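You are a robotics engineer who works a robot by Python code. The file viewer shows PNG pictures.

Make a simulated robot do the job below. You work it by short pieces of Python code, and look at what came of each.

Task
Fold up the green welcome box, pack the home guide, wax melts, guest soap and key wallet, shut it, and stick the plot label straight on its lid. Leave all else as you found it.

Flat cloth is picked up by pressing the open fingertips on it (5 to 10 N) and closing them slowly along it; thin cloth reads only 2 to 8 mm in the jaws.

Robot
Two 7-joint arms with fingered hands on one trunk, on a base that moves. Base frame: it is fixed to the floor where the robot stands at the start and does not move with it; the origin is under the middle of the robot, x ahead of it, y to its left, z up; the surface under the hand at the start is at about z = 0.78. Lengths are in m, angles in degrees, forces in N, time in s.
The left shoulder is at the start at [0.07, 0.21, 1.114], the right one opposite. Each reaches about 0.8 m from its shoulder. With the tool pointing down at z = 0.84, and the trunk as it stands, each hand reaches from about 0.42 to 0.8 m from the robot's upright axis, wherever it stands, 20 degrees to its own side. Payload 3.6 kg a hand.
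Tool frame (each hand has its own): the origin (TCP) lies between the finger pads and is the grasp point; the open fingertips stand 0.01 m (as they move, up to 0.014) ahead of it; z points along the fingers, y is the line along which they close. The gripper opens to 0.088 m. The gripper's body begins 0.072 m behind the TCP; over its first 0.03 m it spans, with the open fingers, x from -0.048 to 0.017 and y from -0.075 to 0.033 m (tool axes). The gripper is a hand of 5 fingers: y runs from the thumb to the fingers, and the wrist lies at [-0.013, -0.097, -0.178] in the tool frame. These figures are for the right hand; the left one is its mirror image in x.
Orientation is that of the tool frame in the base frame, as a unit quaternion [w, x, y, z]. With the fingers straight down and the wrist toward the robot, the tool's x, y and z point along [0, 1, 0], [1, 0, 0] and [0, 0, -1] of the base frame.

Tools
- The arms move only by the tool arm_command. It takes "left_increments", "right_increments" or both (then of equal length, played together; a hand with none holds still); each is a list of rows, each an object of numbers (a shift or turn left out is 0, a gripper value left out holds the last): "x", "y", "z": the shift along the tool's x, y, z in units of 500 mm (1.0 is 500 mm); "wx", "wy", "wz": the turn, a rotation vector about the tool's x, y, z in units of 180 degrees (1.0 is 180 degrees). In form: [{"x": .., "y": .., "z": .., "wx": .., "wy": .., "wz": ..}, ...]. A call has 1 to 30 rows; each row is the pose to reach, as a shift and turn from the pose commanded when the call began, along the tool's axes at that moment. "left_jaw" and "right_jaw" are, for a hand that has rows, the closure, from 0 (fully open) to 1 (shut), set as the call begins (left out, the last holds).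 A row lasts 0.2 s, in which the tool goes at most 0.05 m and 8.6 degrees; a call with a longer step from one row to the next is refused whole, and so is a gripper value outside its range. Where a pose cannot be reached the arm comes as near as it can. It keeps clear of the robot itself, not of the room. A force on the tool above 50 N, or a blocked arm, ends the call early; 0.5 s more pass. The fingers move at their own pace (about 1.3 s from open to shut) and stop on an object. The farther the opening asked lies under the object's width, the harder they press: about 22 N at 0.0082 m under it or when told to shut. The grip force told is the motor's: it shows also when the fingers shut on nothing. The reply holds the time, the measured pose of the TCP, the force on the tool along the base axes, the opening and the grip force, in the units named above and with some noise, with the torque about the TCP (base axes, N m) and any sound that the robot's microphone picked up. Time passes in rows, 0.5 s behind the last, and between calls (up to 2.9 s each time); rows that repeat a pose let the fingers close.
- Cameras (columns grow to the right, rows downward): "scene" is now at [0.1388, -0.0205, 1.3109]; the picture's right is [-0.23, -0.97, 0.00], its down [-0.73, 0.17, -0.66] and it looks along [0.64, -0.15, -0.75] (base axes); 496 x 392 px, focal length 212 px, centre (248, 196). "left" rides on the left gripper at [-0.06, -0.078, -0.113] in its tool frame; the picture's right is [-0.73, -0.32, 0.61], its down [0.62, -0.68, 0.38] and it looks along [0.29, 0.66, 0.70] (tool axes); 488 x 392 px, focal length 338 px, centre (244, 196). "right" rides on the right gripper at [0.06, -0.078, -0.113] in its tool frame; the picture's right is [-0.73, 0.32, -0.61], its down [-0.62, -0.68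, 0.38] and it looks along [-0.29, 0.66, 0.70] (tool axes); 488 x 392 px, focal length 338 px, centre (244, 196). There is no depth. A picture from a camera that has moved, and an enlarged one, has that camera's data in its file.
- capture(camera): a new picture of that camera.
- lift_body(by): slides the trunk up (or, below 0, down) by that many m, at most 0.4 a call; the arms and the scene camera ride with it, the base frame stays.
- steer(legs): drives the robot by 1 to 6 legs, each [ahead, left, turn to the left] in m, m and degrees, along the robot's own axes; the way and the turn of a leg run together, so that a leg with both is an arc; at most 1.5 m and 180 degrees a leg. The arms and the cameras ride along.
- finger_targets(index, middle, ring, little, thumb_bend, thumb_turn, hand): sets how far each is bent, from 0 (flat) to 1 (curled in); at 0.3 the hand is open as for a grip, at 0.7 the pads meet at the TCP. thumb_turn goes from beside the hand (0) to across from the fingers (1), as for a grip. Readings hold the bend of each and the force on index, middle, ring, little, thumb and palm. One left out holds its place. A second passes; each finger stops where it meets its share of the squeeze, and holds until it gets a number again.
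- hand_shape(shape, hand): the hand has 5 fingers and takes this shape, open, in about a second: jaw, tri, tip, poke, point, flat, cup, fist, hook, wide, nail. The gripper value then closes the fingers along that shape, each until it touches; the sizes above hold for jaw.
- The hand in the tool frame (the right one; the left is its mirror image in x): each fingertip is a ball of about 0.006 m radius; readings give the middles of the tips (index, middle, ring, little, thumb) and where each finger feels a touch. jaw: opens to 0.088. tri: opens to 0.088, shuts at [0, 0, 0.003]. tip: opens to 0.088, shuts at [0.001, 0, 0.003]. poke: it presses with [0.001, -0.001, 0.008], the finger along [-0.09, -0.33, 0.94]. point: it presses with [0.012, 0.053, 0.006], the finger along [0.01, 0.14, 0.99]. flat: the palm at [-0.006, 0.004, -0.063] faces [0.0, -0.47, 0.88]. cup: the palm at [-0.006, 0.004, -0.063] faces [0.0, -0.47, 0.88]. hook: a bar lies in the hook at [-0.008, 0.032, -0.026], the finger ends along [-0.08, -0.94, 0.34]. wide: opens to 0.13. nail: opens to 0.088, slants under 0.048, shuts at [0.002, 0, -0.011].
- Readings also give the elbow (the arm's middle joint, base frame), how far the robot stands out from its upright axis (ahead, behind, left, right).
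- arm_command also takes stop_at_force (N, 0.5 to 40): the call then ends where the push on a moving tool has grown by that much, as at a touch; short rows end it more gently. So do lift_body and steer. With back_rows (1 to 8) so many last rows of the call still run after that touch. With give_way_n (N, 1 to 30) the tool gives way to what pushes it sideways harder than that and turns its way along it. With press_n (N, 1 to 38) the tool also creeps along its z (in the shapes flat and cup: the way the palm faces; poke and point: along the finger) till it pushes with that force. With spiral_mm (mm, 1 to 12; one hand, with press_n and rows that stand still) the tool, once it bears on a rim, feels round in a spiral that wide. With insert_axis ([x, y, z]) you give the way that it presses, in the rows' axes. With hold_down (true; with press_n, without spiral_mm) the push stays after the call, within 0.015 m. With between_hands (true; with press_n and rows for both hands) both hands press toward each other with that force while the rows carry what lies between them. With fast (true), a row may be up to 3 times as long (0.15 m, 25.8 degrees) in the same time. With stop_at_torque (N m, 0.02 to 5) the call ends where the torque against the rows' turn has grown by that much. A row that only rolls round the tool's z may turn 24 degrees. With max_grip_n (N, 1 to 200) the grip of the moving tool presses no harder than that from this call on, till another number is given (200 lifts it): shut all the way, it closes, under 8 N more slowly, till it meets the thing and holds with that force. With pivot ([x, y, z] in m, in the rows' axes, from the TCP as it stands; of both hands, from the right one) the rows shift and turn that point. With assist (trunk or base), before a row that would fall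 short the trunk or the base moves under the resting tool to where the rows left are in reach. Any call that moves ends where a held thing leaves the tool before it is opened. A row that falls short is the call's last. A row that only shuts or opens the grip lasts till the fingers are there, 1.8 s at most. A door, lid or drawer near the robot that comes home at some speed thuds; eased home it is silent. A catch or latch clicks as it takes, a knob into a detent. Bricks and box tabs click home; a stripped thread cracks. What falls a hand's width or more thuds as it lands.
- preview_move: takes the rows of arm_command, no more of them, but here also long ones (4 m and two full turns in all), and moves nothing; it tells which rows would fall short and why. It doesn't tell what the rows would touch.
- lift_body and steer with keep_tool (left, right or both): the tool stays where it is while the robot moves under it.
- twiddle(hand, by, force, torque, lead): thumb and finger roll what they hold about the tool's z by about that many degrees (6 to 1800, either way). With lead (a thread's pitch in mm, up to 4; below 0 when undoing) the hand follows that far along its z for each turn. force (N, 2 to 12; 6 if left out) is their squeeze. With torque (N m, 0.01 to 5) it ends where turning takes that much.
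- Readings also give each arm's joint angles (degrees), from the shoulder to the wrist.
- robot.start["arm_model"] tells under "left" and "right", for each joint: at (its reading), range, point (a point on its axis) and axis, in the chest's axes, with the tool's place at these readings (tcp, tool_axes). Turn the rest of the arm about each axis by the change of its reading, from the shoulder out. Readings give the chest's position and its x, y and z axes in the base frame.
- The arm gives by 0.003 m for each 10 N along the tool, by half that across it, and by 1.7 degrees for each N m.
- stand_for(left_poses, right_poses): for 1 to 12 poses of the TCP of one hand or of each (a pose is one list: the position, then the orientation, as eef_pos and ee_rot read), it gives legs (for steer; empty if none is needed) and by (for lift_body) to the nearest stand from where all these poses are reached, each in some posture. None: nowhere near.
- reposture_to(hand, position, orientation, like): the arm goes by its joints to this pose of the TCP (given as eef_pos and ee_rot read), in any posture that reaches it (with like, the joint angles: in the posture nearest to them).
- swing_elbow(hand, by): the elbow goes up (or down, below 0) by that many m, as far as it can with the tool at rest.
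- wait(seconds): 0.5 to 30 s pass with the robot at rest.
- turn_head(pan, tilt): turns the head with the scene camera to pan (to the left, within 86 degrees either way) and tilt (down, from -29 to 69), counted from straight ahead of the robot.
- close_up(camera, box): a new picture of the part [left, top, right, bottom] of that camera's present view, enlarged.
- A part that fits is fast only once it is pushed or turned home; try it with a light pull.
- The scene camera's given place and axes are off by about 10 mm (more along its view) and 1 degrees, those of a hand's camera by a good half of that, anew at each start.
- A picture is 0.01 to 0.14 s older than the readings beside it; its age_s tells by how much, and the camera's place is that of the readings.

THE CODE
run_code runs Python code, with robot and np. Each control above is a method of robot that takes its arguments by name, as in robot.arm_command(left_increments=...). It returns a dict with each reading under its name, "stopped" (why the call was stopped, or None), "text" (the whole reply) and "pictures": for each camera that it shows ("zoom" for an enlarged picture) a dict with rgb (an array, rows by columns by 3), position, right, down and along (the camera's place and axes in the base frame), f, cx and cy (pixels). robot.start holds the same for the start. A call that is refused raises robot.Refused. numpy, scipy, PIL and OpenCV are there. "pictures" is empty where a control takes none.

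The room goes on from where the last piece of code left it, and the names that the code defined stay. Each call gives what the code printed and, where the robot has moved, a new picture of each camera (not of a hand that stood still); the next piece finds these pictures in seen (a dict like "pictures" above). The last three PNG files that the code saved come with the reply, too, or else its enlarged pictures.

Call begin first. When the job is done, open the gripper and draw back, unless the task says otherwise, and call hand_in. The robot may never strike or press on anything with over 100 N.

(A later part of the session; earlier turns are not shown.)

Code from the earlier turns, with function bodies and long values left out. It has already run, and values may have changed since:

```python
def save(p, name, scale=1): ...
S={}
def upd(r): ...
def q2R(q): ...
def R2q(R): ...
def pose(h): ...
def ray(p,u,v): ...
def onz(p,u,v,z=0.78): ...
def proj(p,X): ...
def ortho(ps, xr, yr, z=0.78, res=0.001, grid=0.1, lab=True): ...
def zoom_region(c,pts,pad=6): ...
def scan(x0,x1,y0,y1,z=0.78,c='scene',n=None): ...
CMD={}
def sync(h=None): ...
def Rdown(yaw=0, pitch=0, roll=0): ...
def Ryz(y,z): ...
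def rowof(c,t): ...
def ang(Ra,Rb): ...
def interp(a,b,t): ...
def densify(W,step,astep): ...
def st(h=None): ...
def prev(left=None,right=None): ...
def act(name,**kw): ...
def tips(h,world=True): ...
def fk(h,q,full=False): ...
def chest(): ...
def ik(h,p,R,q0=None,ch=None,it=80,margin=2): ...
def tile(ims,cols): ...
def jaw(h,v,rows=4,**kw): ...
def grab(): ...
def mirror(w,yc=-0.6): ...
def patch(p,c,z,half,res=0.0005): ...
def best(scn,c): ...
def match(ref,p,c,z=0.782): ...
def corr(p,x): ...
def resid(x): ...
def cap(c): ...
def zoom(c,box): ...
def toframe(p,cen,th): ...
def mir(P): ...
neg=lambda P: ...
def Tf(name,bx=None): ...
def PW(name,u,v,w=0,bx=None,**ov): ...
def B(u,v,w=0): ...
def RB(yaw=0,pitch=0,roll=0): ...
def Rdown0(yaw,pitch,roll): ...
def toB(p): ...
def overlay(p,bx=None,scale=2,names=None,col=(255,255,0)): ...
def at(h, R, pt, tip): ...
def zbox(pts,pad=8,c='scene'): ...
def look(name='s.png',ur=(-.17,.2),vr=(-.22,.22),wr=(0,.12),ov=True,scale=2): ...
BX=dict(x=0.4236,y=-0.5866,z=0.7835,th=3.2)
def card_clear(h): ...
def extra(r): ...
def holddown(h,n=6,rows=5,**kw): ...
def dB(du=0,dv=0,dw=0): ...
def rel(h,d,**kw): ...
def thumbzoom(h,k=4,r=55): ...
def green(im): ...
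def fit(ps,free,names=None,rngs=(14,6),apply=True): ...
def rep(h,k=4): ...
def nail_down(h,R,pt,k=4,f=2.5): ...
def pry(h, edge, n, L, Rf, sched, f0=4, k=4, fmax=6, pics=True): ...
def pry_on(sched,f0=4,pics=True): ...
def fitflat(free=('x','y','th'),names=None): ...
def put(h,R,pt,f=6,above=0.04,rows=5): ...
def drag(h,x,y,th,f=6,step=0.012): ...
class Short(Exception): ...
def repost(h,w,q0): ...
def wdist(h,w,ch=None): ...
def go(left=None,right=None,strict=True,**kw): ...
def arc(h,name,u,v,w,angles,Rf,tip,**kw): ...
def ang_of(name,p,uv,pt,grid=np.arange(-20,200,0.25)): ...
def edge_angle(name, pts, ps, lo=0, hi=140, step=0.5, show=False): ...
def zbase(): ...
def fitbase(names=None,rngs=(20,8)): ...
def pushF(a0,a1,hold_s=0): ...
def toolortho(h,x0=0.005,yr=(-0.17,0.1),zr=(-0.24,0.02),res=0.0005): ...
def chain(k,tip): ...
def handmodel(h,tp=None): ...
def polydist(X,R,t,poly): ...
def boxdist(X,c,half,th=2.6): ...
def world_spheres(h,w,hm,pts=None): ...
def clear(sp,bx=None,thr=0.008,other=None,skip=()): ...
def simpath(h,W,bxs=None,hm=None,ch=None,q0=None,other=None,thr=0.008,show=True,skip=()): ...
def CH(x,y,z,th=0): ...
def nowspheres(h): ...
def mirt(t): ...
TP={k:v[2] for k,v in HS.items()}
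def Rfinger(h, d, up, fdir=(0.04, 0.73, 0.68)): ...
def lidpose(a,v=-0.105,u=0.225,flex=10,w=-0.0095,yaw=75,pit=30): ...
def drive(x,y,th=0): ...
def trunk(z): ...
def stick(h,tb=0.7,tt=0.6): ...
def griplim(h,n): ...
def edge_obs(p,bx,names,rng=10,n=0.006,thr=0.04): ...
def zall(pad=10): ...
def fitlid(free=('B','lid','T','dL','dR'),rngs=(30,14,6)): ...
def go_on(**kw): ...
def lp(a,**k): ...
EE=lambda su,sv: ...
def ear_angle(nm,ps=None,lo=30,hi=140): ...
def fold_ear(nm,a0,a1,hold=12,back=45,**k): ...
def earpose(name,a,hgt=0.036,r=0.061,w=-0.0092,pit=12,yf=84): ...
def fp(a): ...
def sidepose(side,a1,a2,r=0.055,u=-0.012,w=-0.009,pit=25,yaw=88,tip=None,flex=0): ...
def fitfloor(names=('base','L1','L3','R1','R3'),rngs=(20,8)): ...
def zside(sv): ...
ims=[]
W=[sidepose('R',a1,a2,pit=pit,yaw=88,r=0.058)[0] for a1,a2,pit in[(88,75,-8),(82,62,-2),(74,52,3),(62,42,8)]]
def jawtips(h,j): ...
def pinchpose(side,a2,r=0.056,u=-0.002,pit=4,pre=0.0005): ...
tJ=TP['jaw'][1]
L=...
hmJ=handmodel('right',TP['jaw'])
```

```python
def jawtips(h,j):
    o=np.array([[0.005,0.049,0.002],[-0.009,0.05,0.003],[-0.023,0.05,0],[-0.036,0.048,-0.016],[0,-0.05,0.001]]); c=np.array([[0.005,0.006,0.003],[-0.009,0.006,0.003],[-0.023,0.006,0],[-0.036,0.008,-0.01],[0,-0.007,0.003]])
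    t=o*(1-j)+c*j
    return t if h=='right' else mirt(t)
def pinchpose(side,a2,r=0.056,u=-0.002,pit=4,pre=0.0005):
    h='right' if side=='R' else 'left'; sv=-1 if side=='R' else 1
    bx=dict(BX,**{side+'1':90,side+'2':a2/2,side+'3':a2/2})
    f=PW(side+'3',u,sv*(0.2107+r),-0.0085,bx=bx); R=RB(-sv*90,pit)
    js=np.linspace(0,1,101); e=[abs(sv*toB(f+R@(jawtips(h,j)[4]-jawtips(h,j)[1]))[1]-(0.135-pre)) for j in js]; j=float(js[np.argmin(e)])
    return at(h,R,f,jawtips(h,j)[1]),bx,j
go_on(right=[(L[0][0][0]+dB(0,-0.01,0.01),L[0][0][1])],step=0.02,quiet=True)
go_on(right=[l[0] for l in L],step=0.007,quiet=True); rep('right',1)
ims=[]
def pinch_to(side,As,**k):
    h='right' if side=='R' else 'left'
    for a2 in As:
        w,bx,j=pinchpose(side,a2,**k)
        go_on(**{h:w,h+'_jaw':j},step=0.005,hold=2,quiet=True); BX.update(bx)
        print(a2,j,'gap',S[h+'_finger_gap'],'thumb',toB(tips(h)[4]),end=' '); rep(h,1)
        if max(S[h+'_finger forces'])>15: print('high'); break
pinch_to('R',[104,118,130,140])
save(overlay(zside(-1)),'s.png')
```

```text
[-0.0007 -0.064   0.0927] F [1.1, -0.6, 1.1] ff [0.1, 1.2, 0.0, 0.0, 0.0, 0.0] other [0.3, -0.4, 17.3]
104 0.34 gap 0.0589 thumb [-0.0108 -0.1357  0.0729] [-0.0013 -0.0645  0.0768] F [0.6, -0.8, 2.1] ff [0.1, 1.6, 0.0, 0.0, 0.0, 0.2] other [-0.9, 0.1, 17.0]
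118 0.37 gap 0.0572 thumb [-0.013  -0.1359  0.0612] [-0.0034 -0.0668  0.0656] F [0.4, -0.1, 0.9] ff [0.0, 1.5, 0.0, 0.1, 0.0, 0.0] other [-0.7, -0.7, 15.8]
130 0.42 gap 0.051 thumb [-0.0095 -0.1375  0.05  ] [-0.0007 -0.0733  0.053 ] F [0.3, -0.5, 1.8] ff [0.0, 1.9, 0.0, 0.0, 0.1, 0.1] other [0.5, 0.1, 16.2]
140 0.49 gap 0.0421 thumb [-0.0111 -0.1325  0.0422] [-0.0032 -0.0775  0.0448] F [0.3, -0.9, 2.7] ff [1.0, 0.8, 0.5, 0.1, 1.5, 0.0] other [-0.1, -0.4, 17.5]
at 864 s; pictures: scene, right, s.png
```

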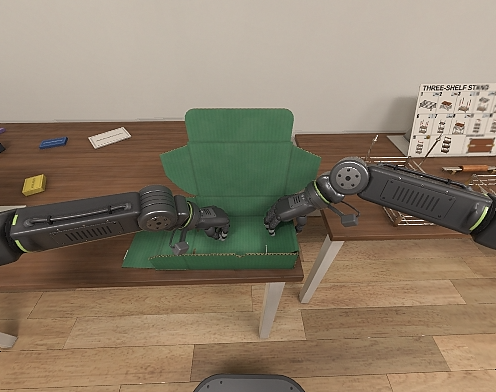

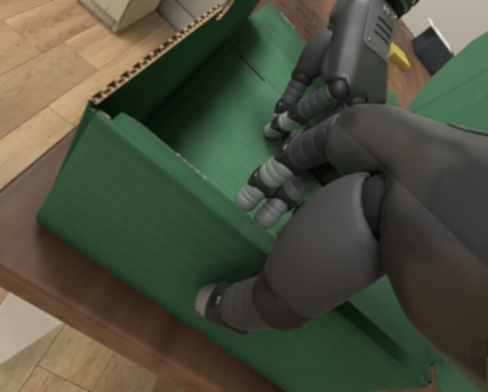

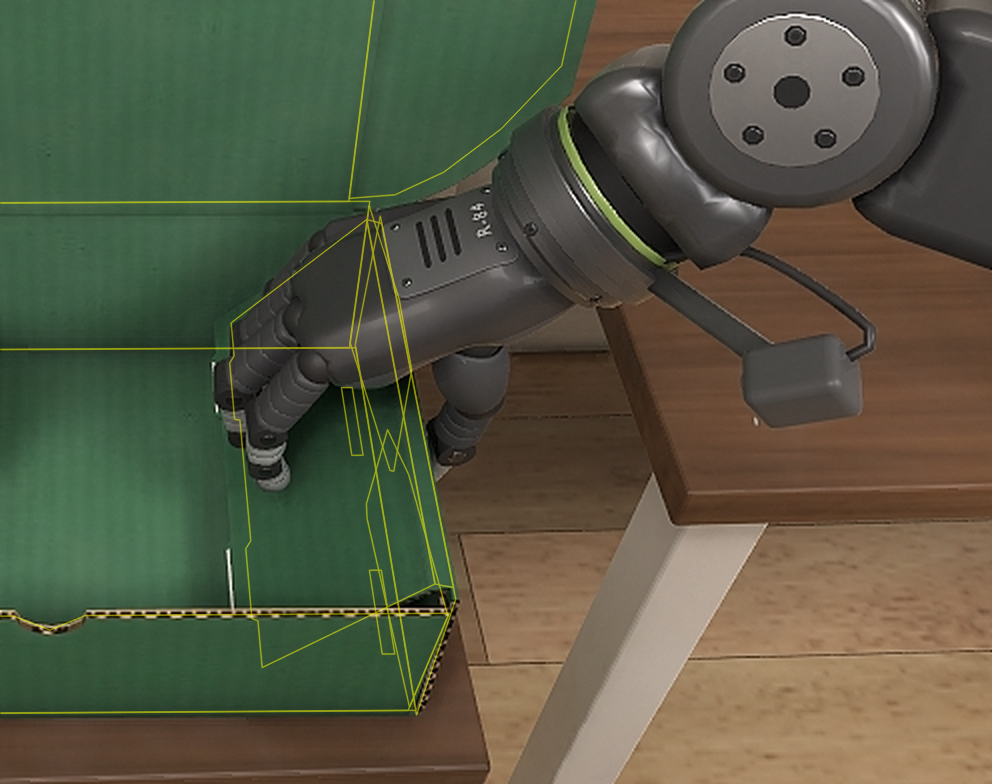

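```python
pinch_to('R',[150,160,168,175],pre=0)
def zin(sv): return zbox([B(u,sv*v,w) for u in(-.09,.09) for v in(.05,.15) for w in(0,.08)],3)
save(overlay(zin(-1)),'s.png')
pl=cap('left'); uv=proj(pl,[B(u,-0.119,0) for u in(-0.08,0.08)]); print(uv)
save(zoom('left',[max(0,uv[:,0].min()-30),0,min(488,uv[:,0].max()+30),130]),'z.png',2)
```

```text
150 0.56 gap 0.0378 thumb [-0.0107 -0.1354  0.0363] [-0.0023 -0.0836  0.0374] F [0.5, -0.6, 2.4] ff [0.8, 0.5, 0.8, 0.0, 0.4, 0.0] other [-0.3, -0.5, 17.7]
160 0.66 gap 0.0276 thumb [-0.0109 -0.1312  0.0293] [-0.0018 -0.0938  0.0314] F [0.5, -3.0, 1.4] ff [1.4, 0.8, 0.0, 0.0, 5.0, 0.0] other [-0.6, 1.1, 15.9]
168 0.74 gap 0.0251 thumb [-0.0108 -0.1318  0.0294] [-0.0022 -0.0989  0.0301] F [-0.4, 0.6, 5.7] ff [3.2, 2.1, 0.9, 0.1, 4.5, 0.0] other [0.2, -0.7, 17.7]
175 0.81 gap 0.0217 thumb [-0.0108 -0.1309  0.0292] [-0.0024 -0.1005  0.0299] F [1.2, 4.1, 10.8] ff [10.6, 6.1, 2.4, 1.0, 14.8, 0.0] other [0.7, -1.5, 19.1]
[[400.0005 -48.4006]
 [202.633   74.836 ]]
at 869 s; pictures: scene, right, s.png, z.png
```

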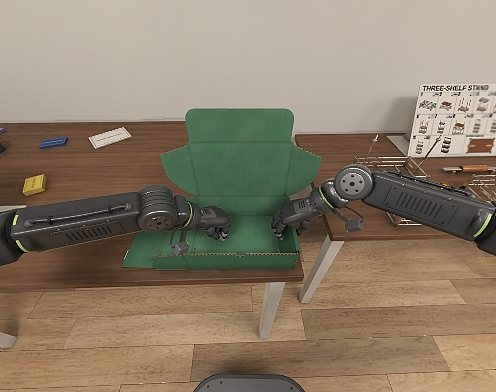

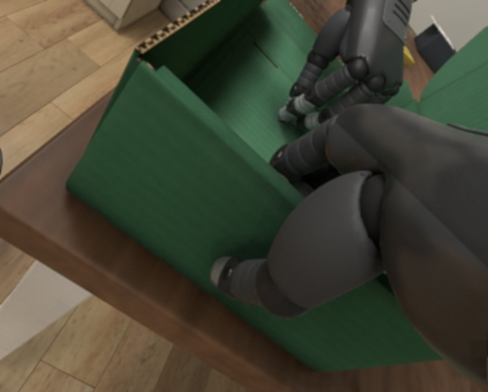

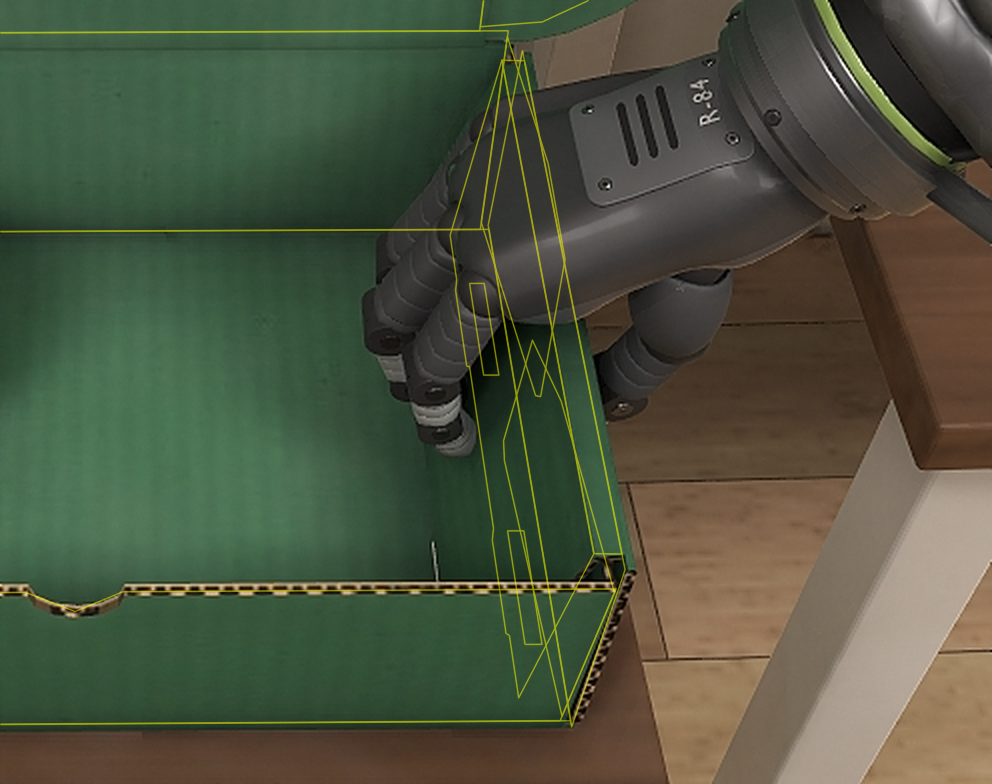

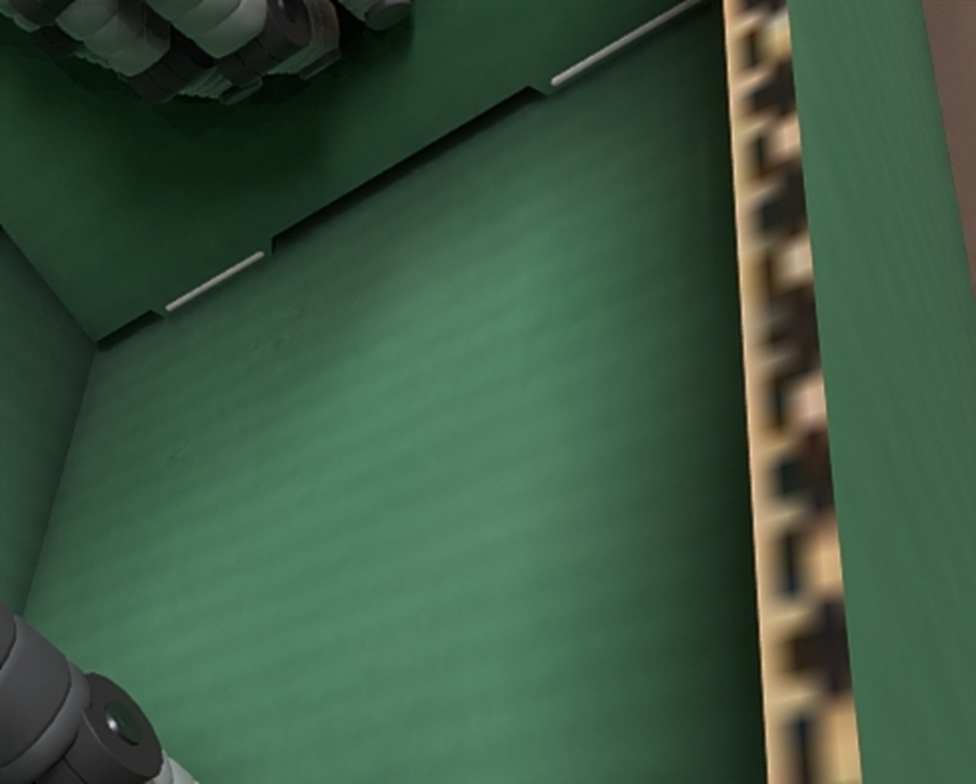

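```python
def tabview(h='left',sv=-1):
    pl=cap(h); uv=proj(pl,[B(u,sv*v,0) for u in(-0.03,0.08) for v in(0.09,0.125)]); H,W_=pl['rgb'].shape[:2]
    lo=np.maximum(uv.min(0)-15,0); hi=np.minimum(uv.max(0)+15,[W_,H])
    return zoom(h,[lo[0],lo[1],hi[0],hi[1]])
ims=[]
for dz in(0.003,0.003,0.002):
    go_on(right=(CMD['right'][0]+dB(0,0.0007,dz),None),step=0.002,hold=2,quiet=True); print(S['right_finger_gap'],S['right_grip_force'],end=' '); rep('right',1)
    ims.append(overlay(tabview(),scale=1.5,names=['base']))
    if S['right_ft_force'][2]<-1.5: break
save(tile(ims,2),'t.png')
```

```text
0.0217 14.2 [-0.0024 -0.1001  0.0303] F [0.6, 4.1, 6.0] ff [7.8, 4.4, 1.9, 1.2, 11.1, 0.1] other [0.0, -0.9, 18.0]
0.0215 12.9 [-0.0027 -0.0999  0.0307] F [-0.2, 3.4, 0.2] ff [6.2, 3.5, 1.3, 0.9, 8.7, 0.1] other [-0.7, -0.6, 18.8]
0.0197 10.2 [-0.0019 -0.101   0.0305] F [-0.6, 2.1, 0.1] ff [5.1, 2.8, 1.0, 0.7, 8.3, 0.0] other [-0.3, -0.2, 19.1]
at 873 s; pictures: scene, t.png
```

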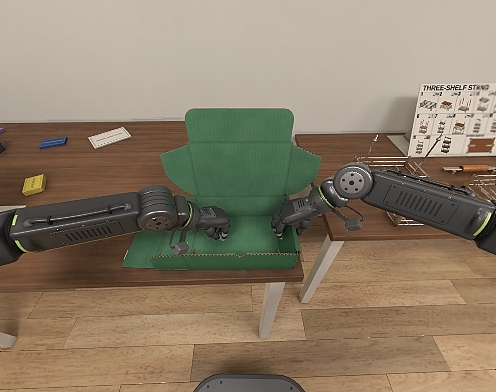

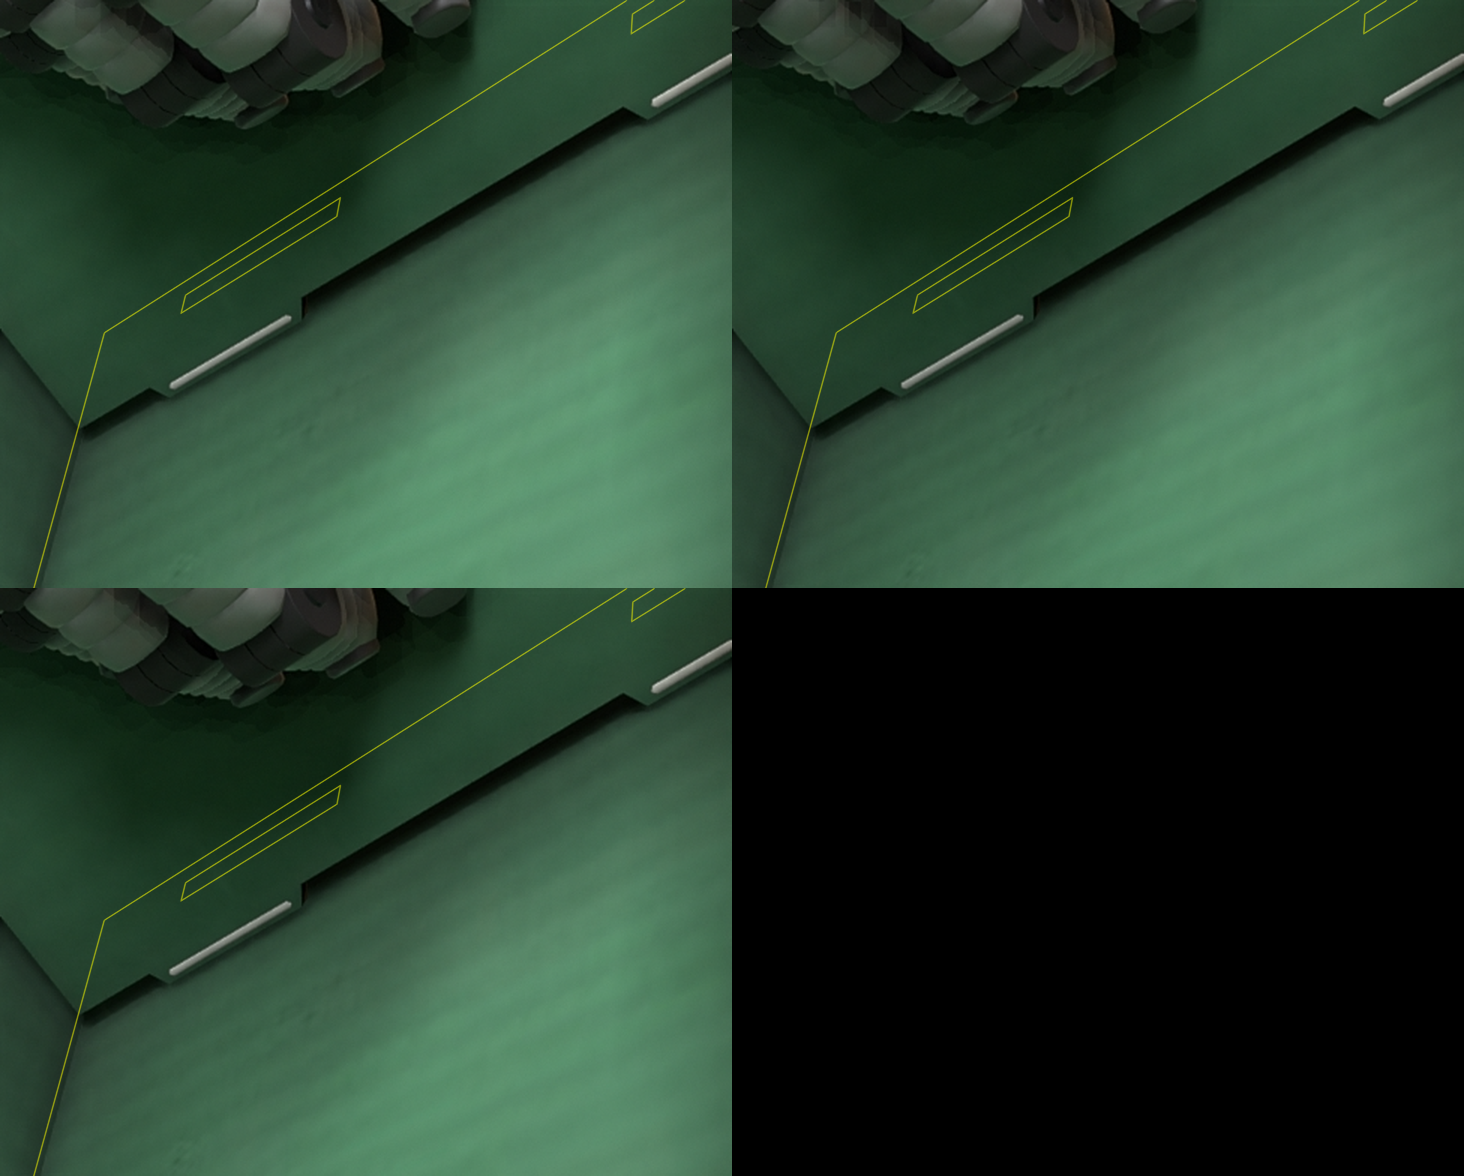

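```python
ims=[]
for j,dv,dz in((0.87,-0.001,0.001),(0.93,-0.002,0.0),(1.0,-0.001,0)):
    r=go_on(right=(CMD['right'][0]+dB(0,dv,dz),None),right_jaw=j,step=0.002,hold=5,quiet=True); print(j,S['right_finger_gap'],S['right_grip_force'],end=' '); rep('right',1)
    ims.append(overlay(tabview(),scale=1.5,names=['base']))
    if 'click' in r['text']: break
save(tile(ims,2),'t.png')
```

```text
0.87 0.0169 14.6 [-0.0024 -0.1027  0.0311] F [1.1, 1.4, 0.2] ff [5.6, 3.3, 1.7, 0.8, 10.4, 0.0] other [-1.4, -0.5, 19.0]
0.93 0.0131 18.7 [-0.0012 -0.1059  0.0316] F [-0.2, 5.3, 0.9] ff [9.6, 5.1, 1.9, 2.8, 15.2, 0.1] other [-0.2, -1.0, 19.3]
1.0 0.0116 22.6 [-0.0026 -0.1085  0.0313] F [0.4, 3.5, 0.0] ff [10.1, 4.9, 1.8, 2.8, 16.2, 0.1] other [-1.0, -1.0, 18.9]
at 878 s; pictures: scene, right, t.png
```

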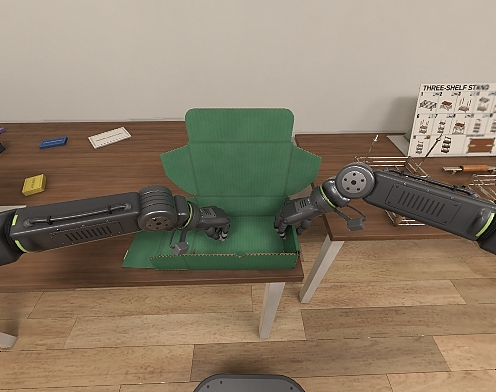

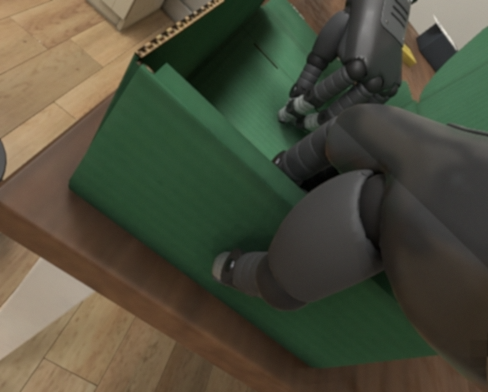

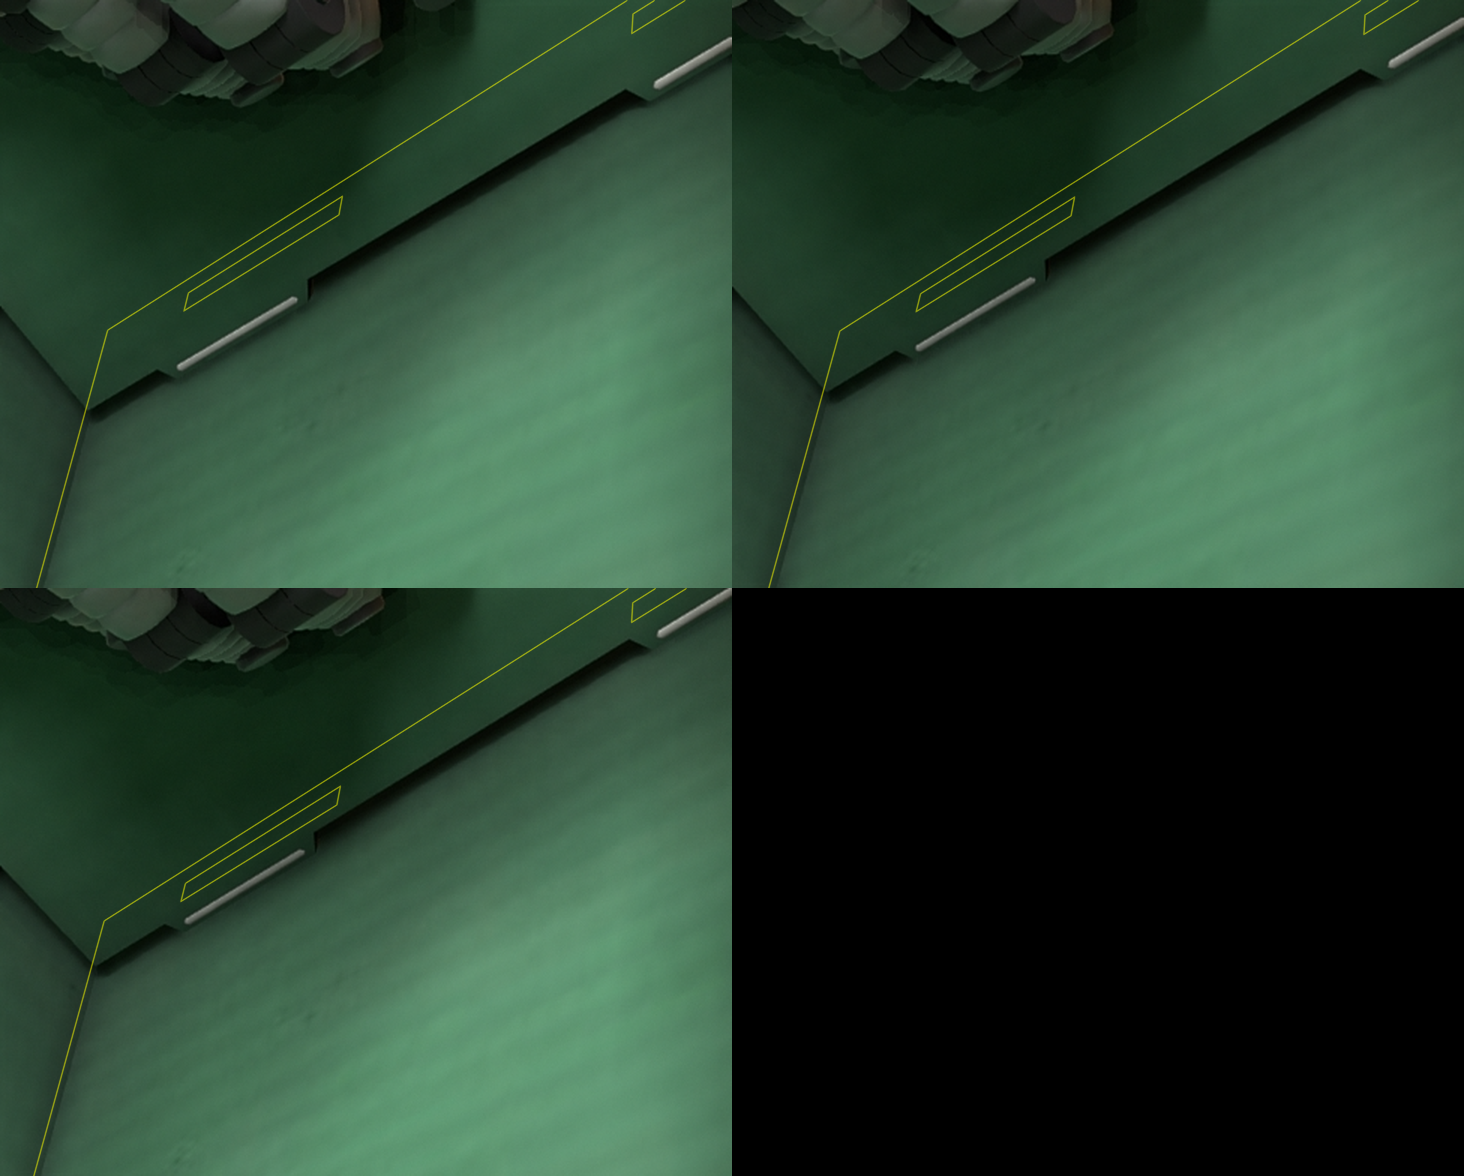

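```python
ims=[]
r=act('wait',seconds=4); rep('right',1); print(S['right_finger_gap'])
pv=CMD['right'][0].copy(); 
for pit,dv,dz in((8,-0.001,0.001),(12,-0.001,0.0005),(16,-0.001,0)):
    if 'click' in r['text']: break
    r=go_on(right=(CMD['right'][0]+dB(0,dv,dz),RB(90,pit)),step=0.002,astep=2,hold=4,quiet=True); print(pit,S['right_finger_gap'],S['right_grip_force'],end=' '); rep('right',1)
    ims.append(overlay(tabview(),scale=1.5,names=['base']))
save(tile(ims,2),'t.png')
```

```text
[-0.002  -0.112   0.0312] F [-0.3, -1.5, -0.3] ff [7.6, 3.3, 1.1, 2.1, 15.9, 0.0] other [-0.4, 1.0, 17.7]
0.0084
8 0.005 22.2 [-0.0018 -0.1136  0.0355] F [1.1, 0.1, -1.1] ff [10.6, 3.5, 1.2, 3.5, 18.0, 0.0] other [-1.6, 0.6, 18.8]
12 0.0061 22.7 [-0.0025 -0.114   0.0354] F [0.1, 3.2, -1.9] ff [11.1, 4.5, 1.5, 5.3, 18.8, 0.0] other [-1.5, -0.8, 19.8]
16 0.0054 21.5 [-0.0026 -0.1142  0.0361] F [0.3, 4.6, -2.0] ff [10.3, 4.7, 1.6, 6.7, 19.9, 0.0] other [-2.0, -1.3, 18.2]
at 886 s; pictures: scene, right, t.png
```

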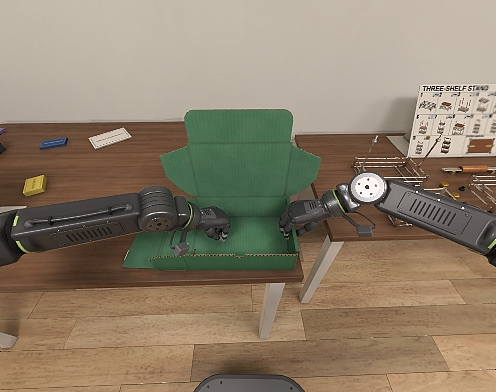

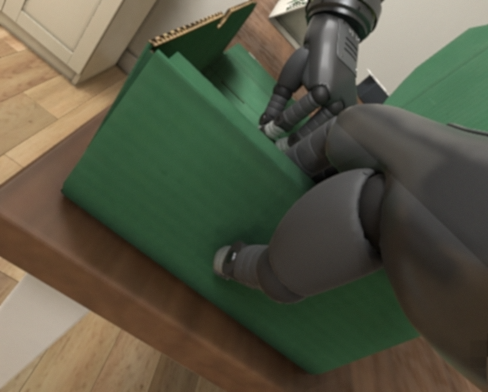

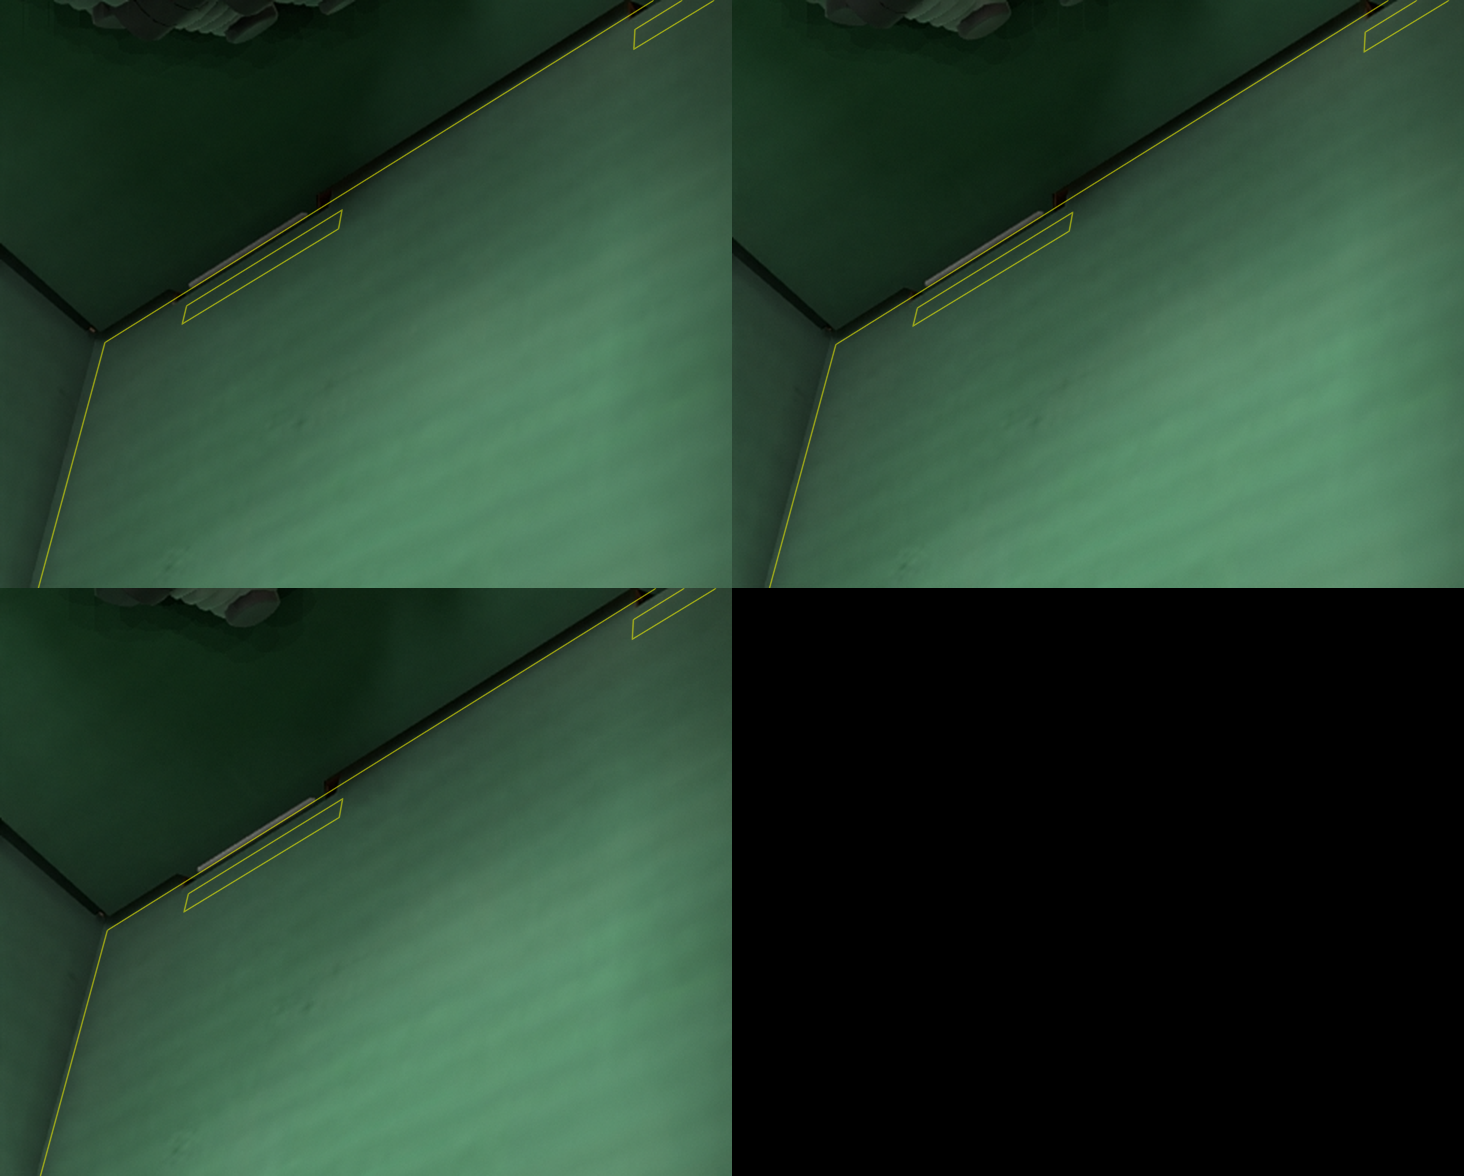

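```python
ims=[]
for pit,dv,dz in((10,0.002,-0.003),(4,0.001,-0.002),(-2,0,-0.002),(-7,0,-0.001)):
    r=go_on(right=(CMD['right'][0]+dB(0,dv,dz),RB(90,pit)),step=0.002,astep=2,hold=4,quiet=True); print(pit,S['right_finger_gap'],S['right_grip_force'],end=' '); rep('right',1)
    ims.append(overlay(tabview(),scale=1.5,names=['base']))
    if 'click' in r['text'] or S['right_ft_force'][2]>12: break
save(tile(ims,2),'t.png')
```

```text
10 0.0053 22.3 [-0.001  -0.1155  0.0332] F [-1.3, 1.0, 0.3] ff [9.5, 4.3, 1.6, 3.5, 18.2, 0.0] other [-1.6, -0.2, 17.4]
4 0.0052 22.5 [-0.0016 -0.1154  0.0307] F [-3.1, -2.1, -0.3] ff [9.0, 4.2, 1.8, 2.8, 19.5, 0.1] other [0.2, 1.0, 19.2]
-2 0.0056 22.2 [-0.0017 -0.1153  0.0295] F [-2.7, -2.1, 1.8] ff [9.4, 4.6, 2.0, 1.7, 19.5, 0.0] other [-0.4, 0.1, 15.4]
  > heard: click, click, click, click
-7 0.0056 21.8 [-0.0026 -0.1142  0.0269] F [-1.4, -0.8, 4.5] ff [9.2, 4.6, 1.5, 3.3, 19.8, 0.0] other [0.2, -0.5, 18.1]
at 892 s; pictures: scene, right, t.png
```

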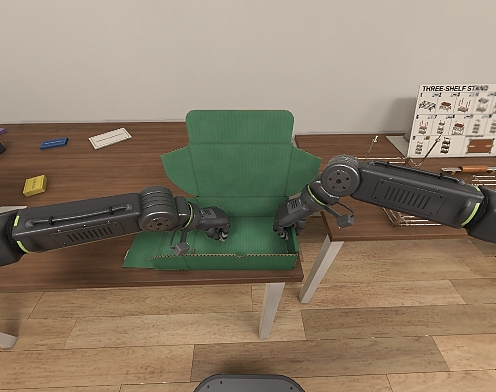

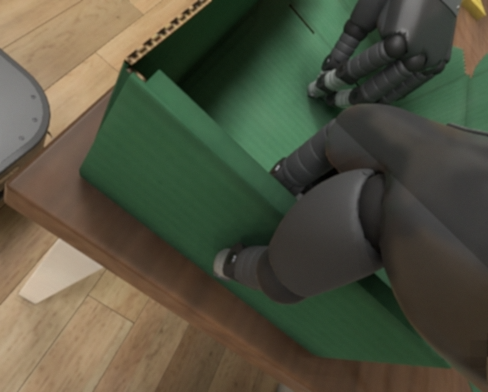

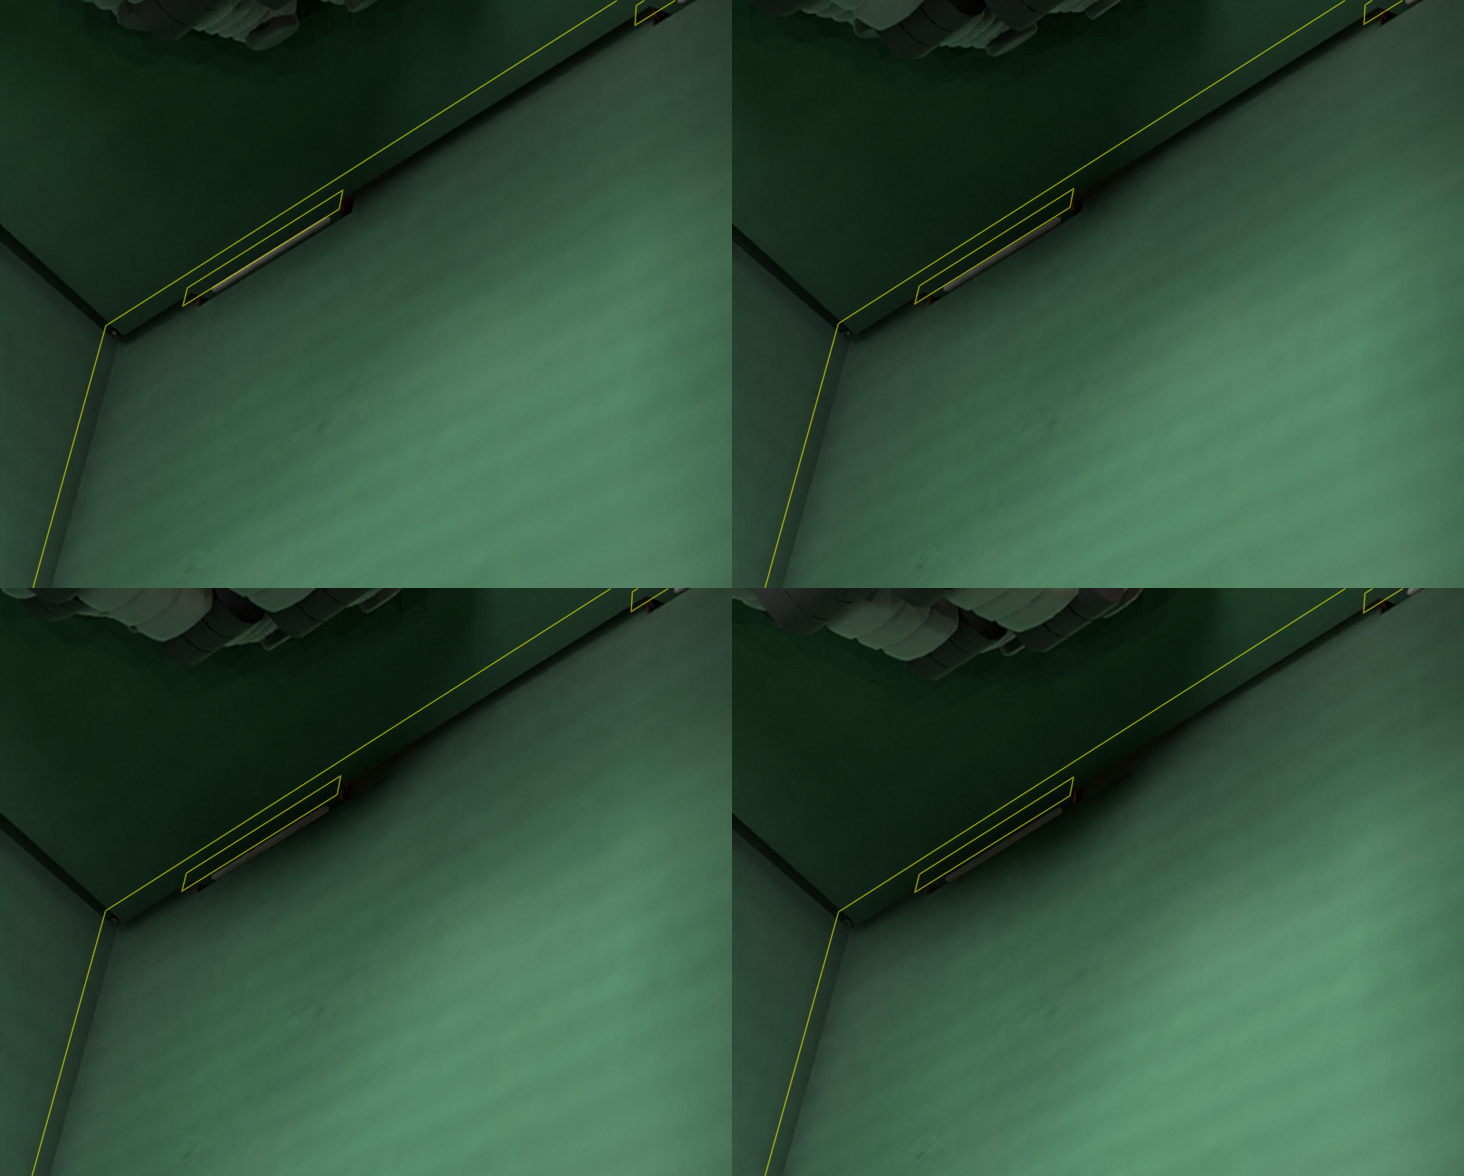

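```python
ims=[]
for pit,dv,dz in((-11,0,-0.002),(-13,0,-0.002)):
    r=go_on(right=(CMD['right'][0]+dB(0,dv,dz),RB(90,pit)),step=0.002,astep=2,hold=4,quiet=True); print(pit,S['right_finger_gap'],S['right_grip_force'],end=' '); rep('right',1)
    if S['right_ft_force'][2]>10: break
act('wait',seconds=10)
ims.append(tabview())
jaw('right',0.85,rows=3); rep('right',1)
jaw('right',0.6,rows=3); rep('right',1)
ims.append(tabview())
go_on(right=(CMD['right'][0]+dB(0,0,0.025),RB(90,0)),step=0.008,quiet=True)
go_on(right=(CMD['right'][0]+dB(0,0,0.06),None),step=0.02,quiet=True)
ims.append(tabview())
save(tile(ims,2),'t.png',1.5)
BX.update(R1=90,R2=90,R3=90,eFR=90,eBR=90)
go_on(right=(CMD['right'][0]+dB(0,-0.09,0.0),None),step=0.02,quiet=True)
save(zin(-1),'s.png',2)
```

```text
> heard: click, click
-11 0.0068 22.0 [-0.0026 -0.1139  0.0273] F [-1.2, -0.8, 5.8] ff [11.0, 4.3, 1.9, 3.0, 20.5, 0.0] other [-0.1, 1.1, 18.5]
-13 0.0057 22.4 [-0.0038 -0.1137  0.0272] F [-1.2, -1.4, 11.6] ff [11.1, 4.4, 1.5, 2.4, 20.4, 0.1] other [0.8, 0.5, 18.7]
  > heard: click, click
[-0.0007 -0.1104  0.024 ] F [0.0, 0.1, 0.3] ff [0.1, 0.0, 0.0, 0.0, 0.0, 0.1] other [-0.7, 0.1, 19.1]
[-0.0019 -0.1004  0.0221] F [0.4, -0.5, -0.3] ff [0.0, 0.0, 0.0, 0.0, 0.0, 0.1] other [0.5, 0.4, 19.6]
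at 913 s; pictures: scene, right, t.png, s.png
```

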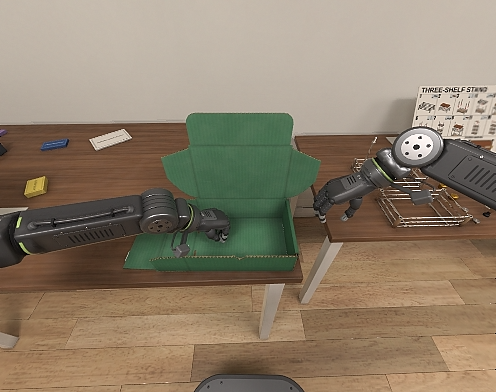

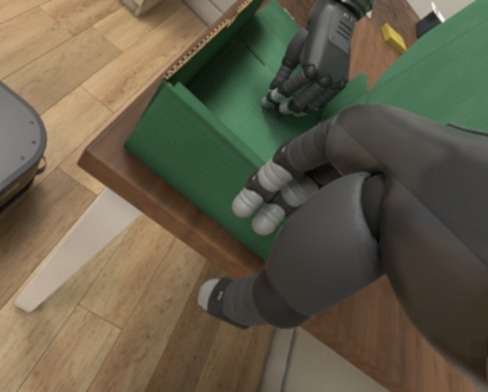

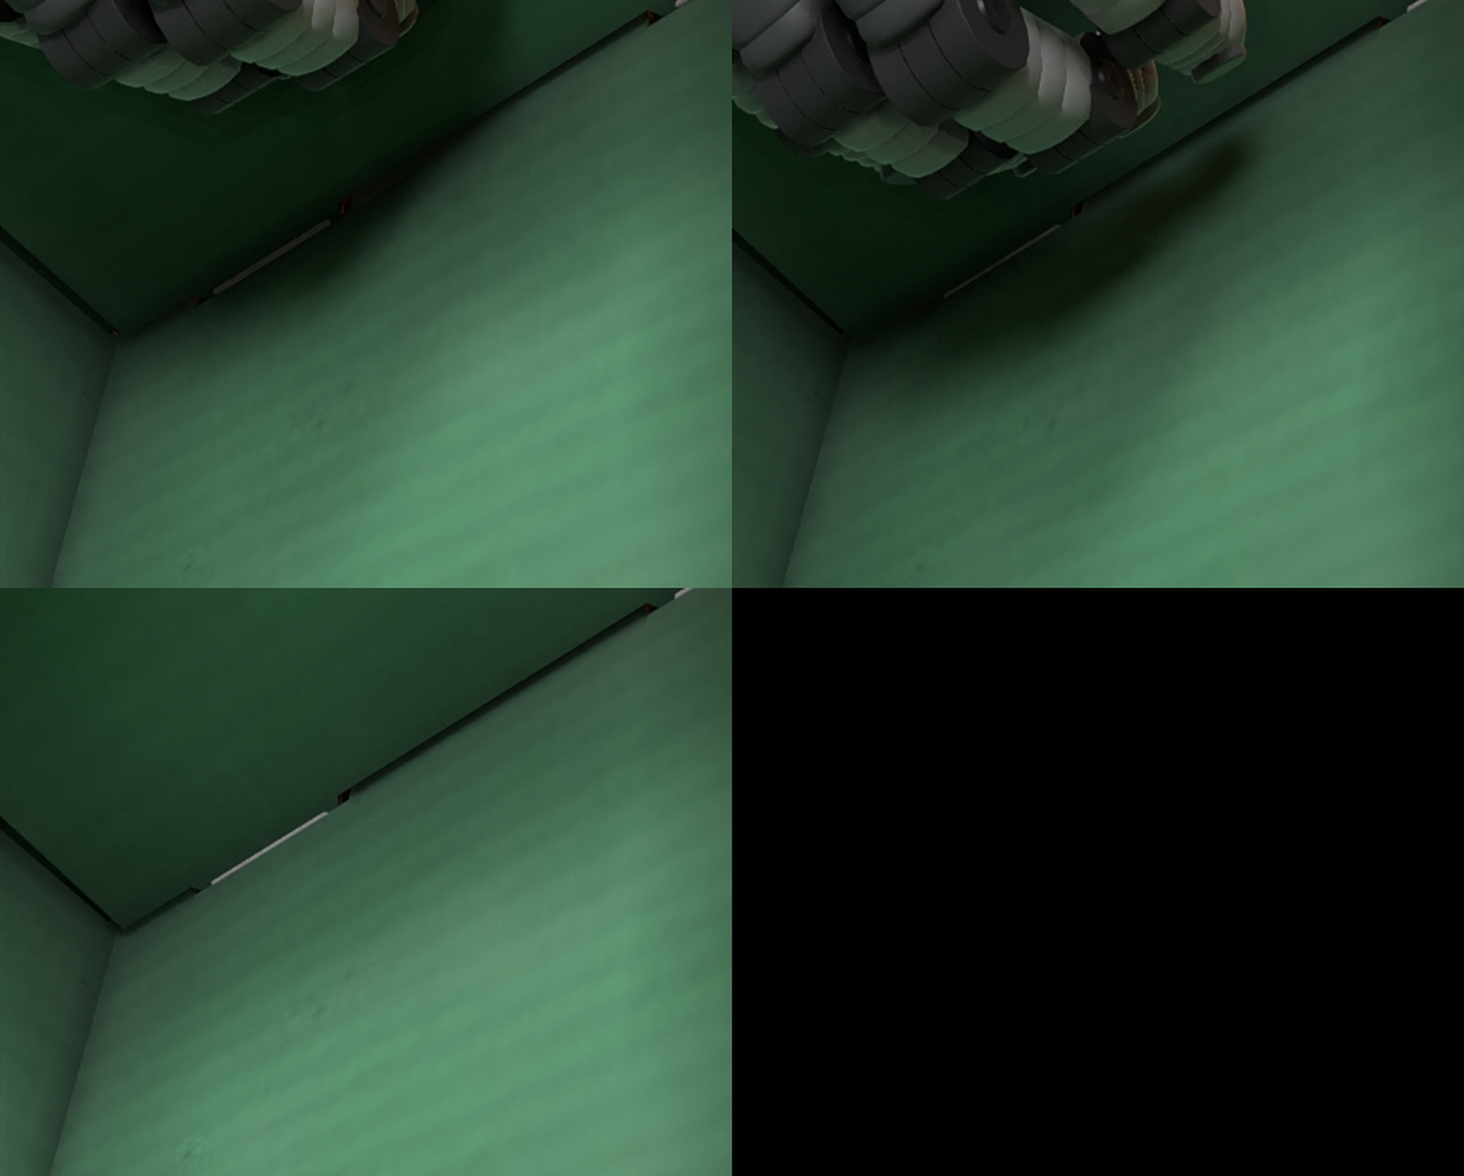

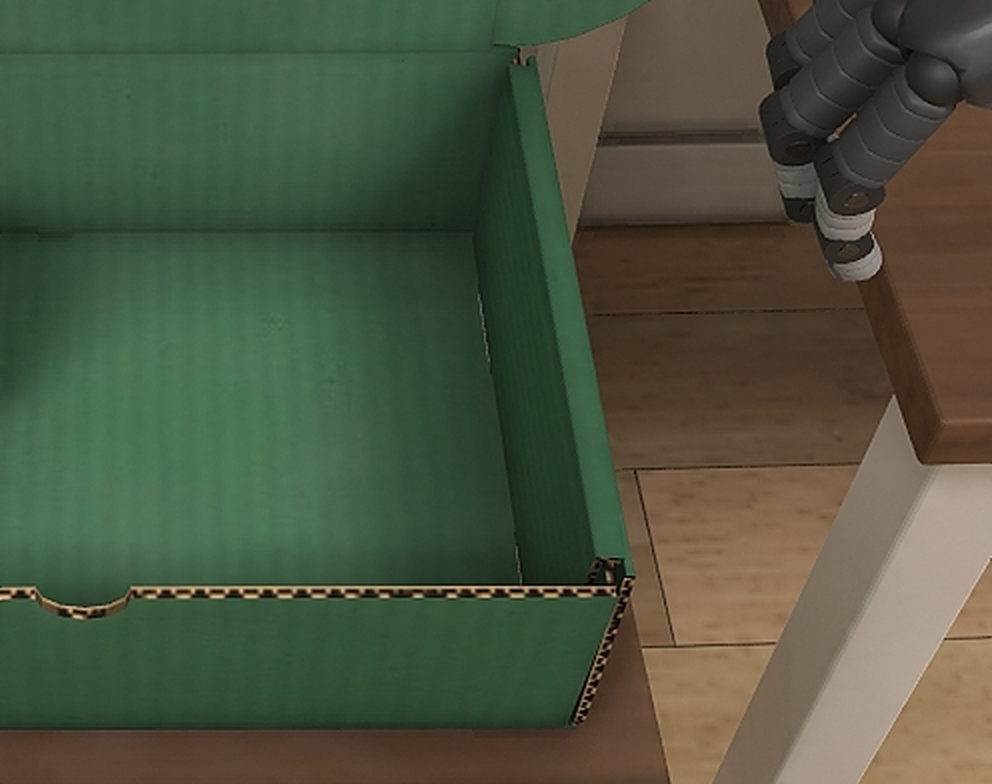

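```python
ims=[tabview()]
tJ=tips('right',False)[1]
RR=RB(90,12)
go_on(right=at('right',RR,B(0.0,-0.120,0.10),tJ),step=0.02,quiet=True)
go(right=at('right',RR,B(0.0,-0.120,0.075),tJ),step=0.003,stop_at_force=3,quiet=True); rep('right',1)
r=rel('right',dB(0),hold=8,press_n=10,quiet=True); rep('right',1)
ims.append(tabview())
go_on(right=(CMD['right'][0]+dB(0,0,0.03),None),step=0.01,quiet=True)
ims.append(tabview())
go_on(right=(CMD['right'][0]+dB(-0.02,-0.09,0.05),None),step=0.02,quiet=True)
save(tile(ims,2),'t.png',1.5)
```

```text
> stopped in row 9 (right hand): the force on the tool changed by as much as was asked; the commanded pose now lies on the row's line, as far along as the tool got
[-0.0023 -0.1208  0.0839] F [0.7, -0.4, 1.5] ff [0.0, 1.3, 0.0, 0.0, 0.0, 0.0] other [-0.7, 0.1, 17.4]
[-0.0008 -0.1192  0.0838] F [-0.7, -1.2, 9.5] ff [1.8, 7.9, 0.1, 0.0, 0.0, 0.1] other [-0.9, 0.4, 19.3]
at 922 s; pictures: scene, right, t.png
```

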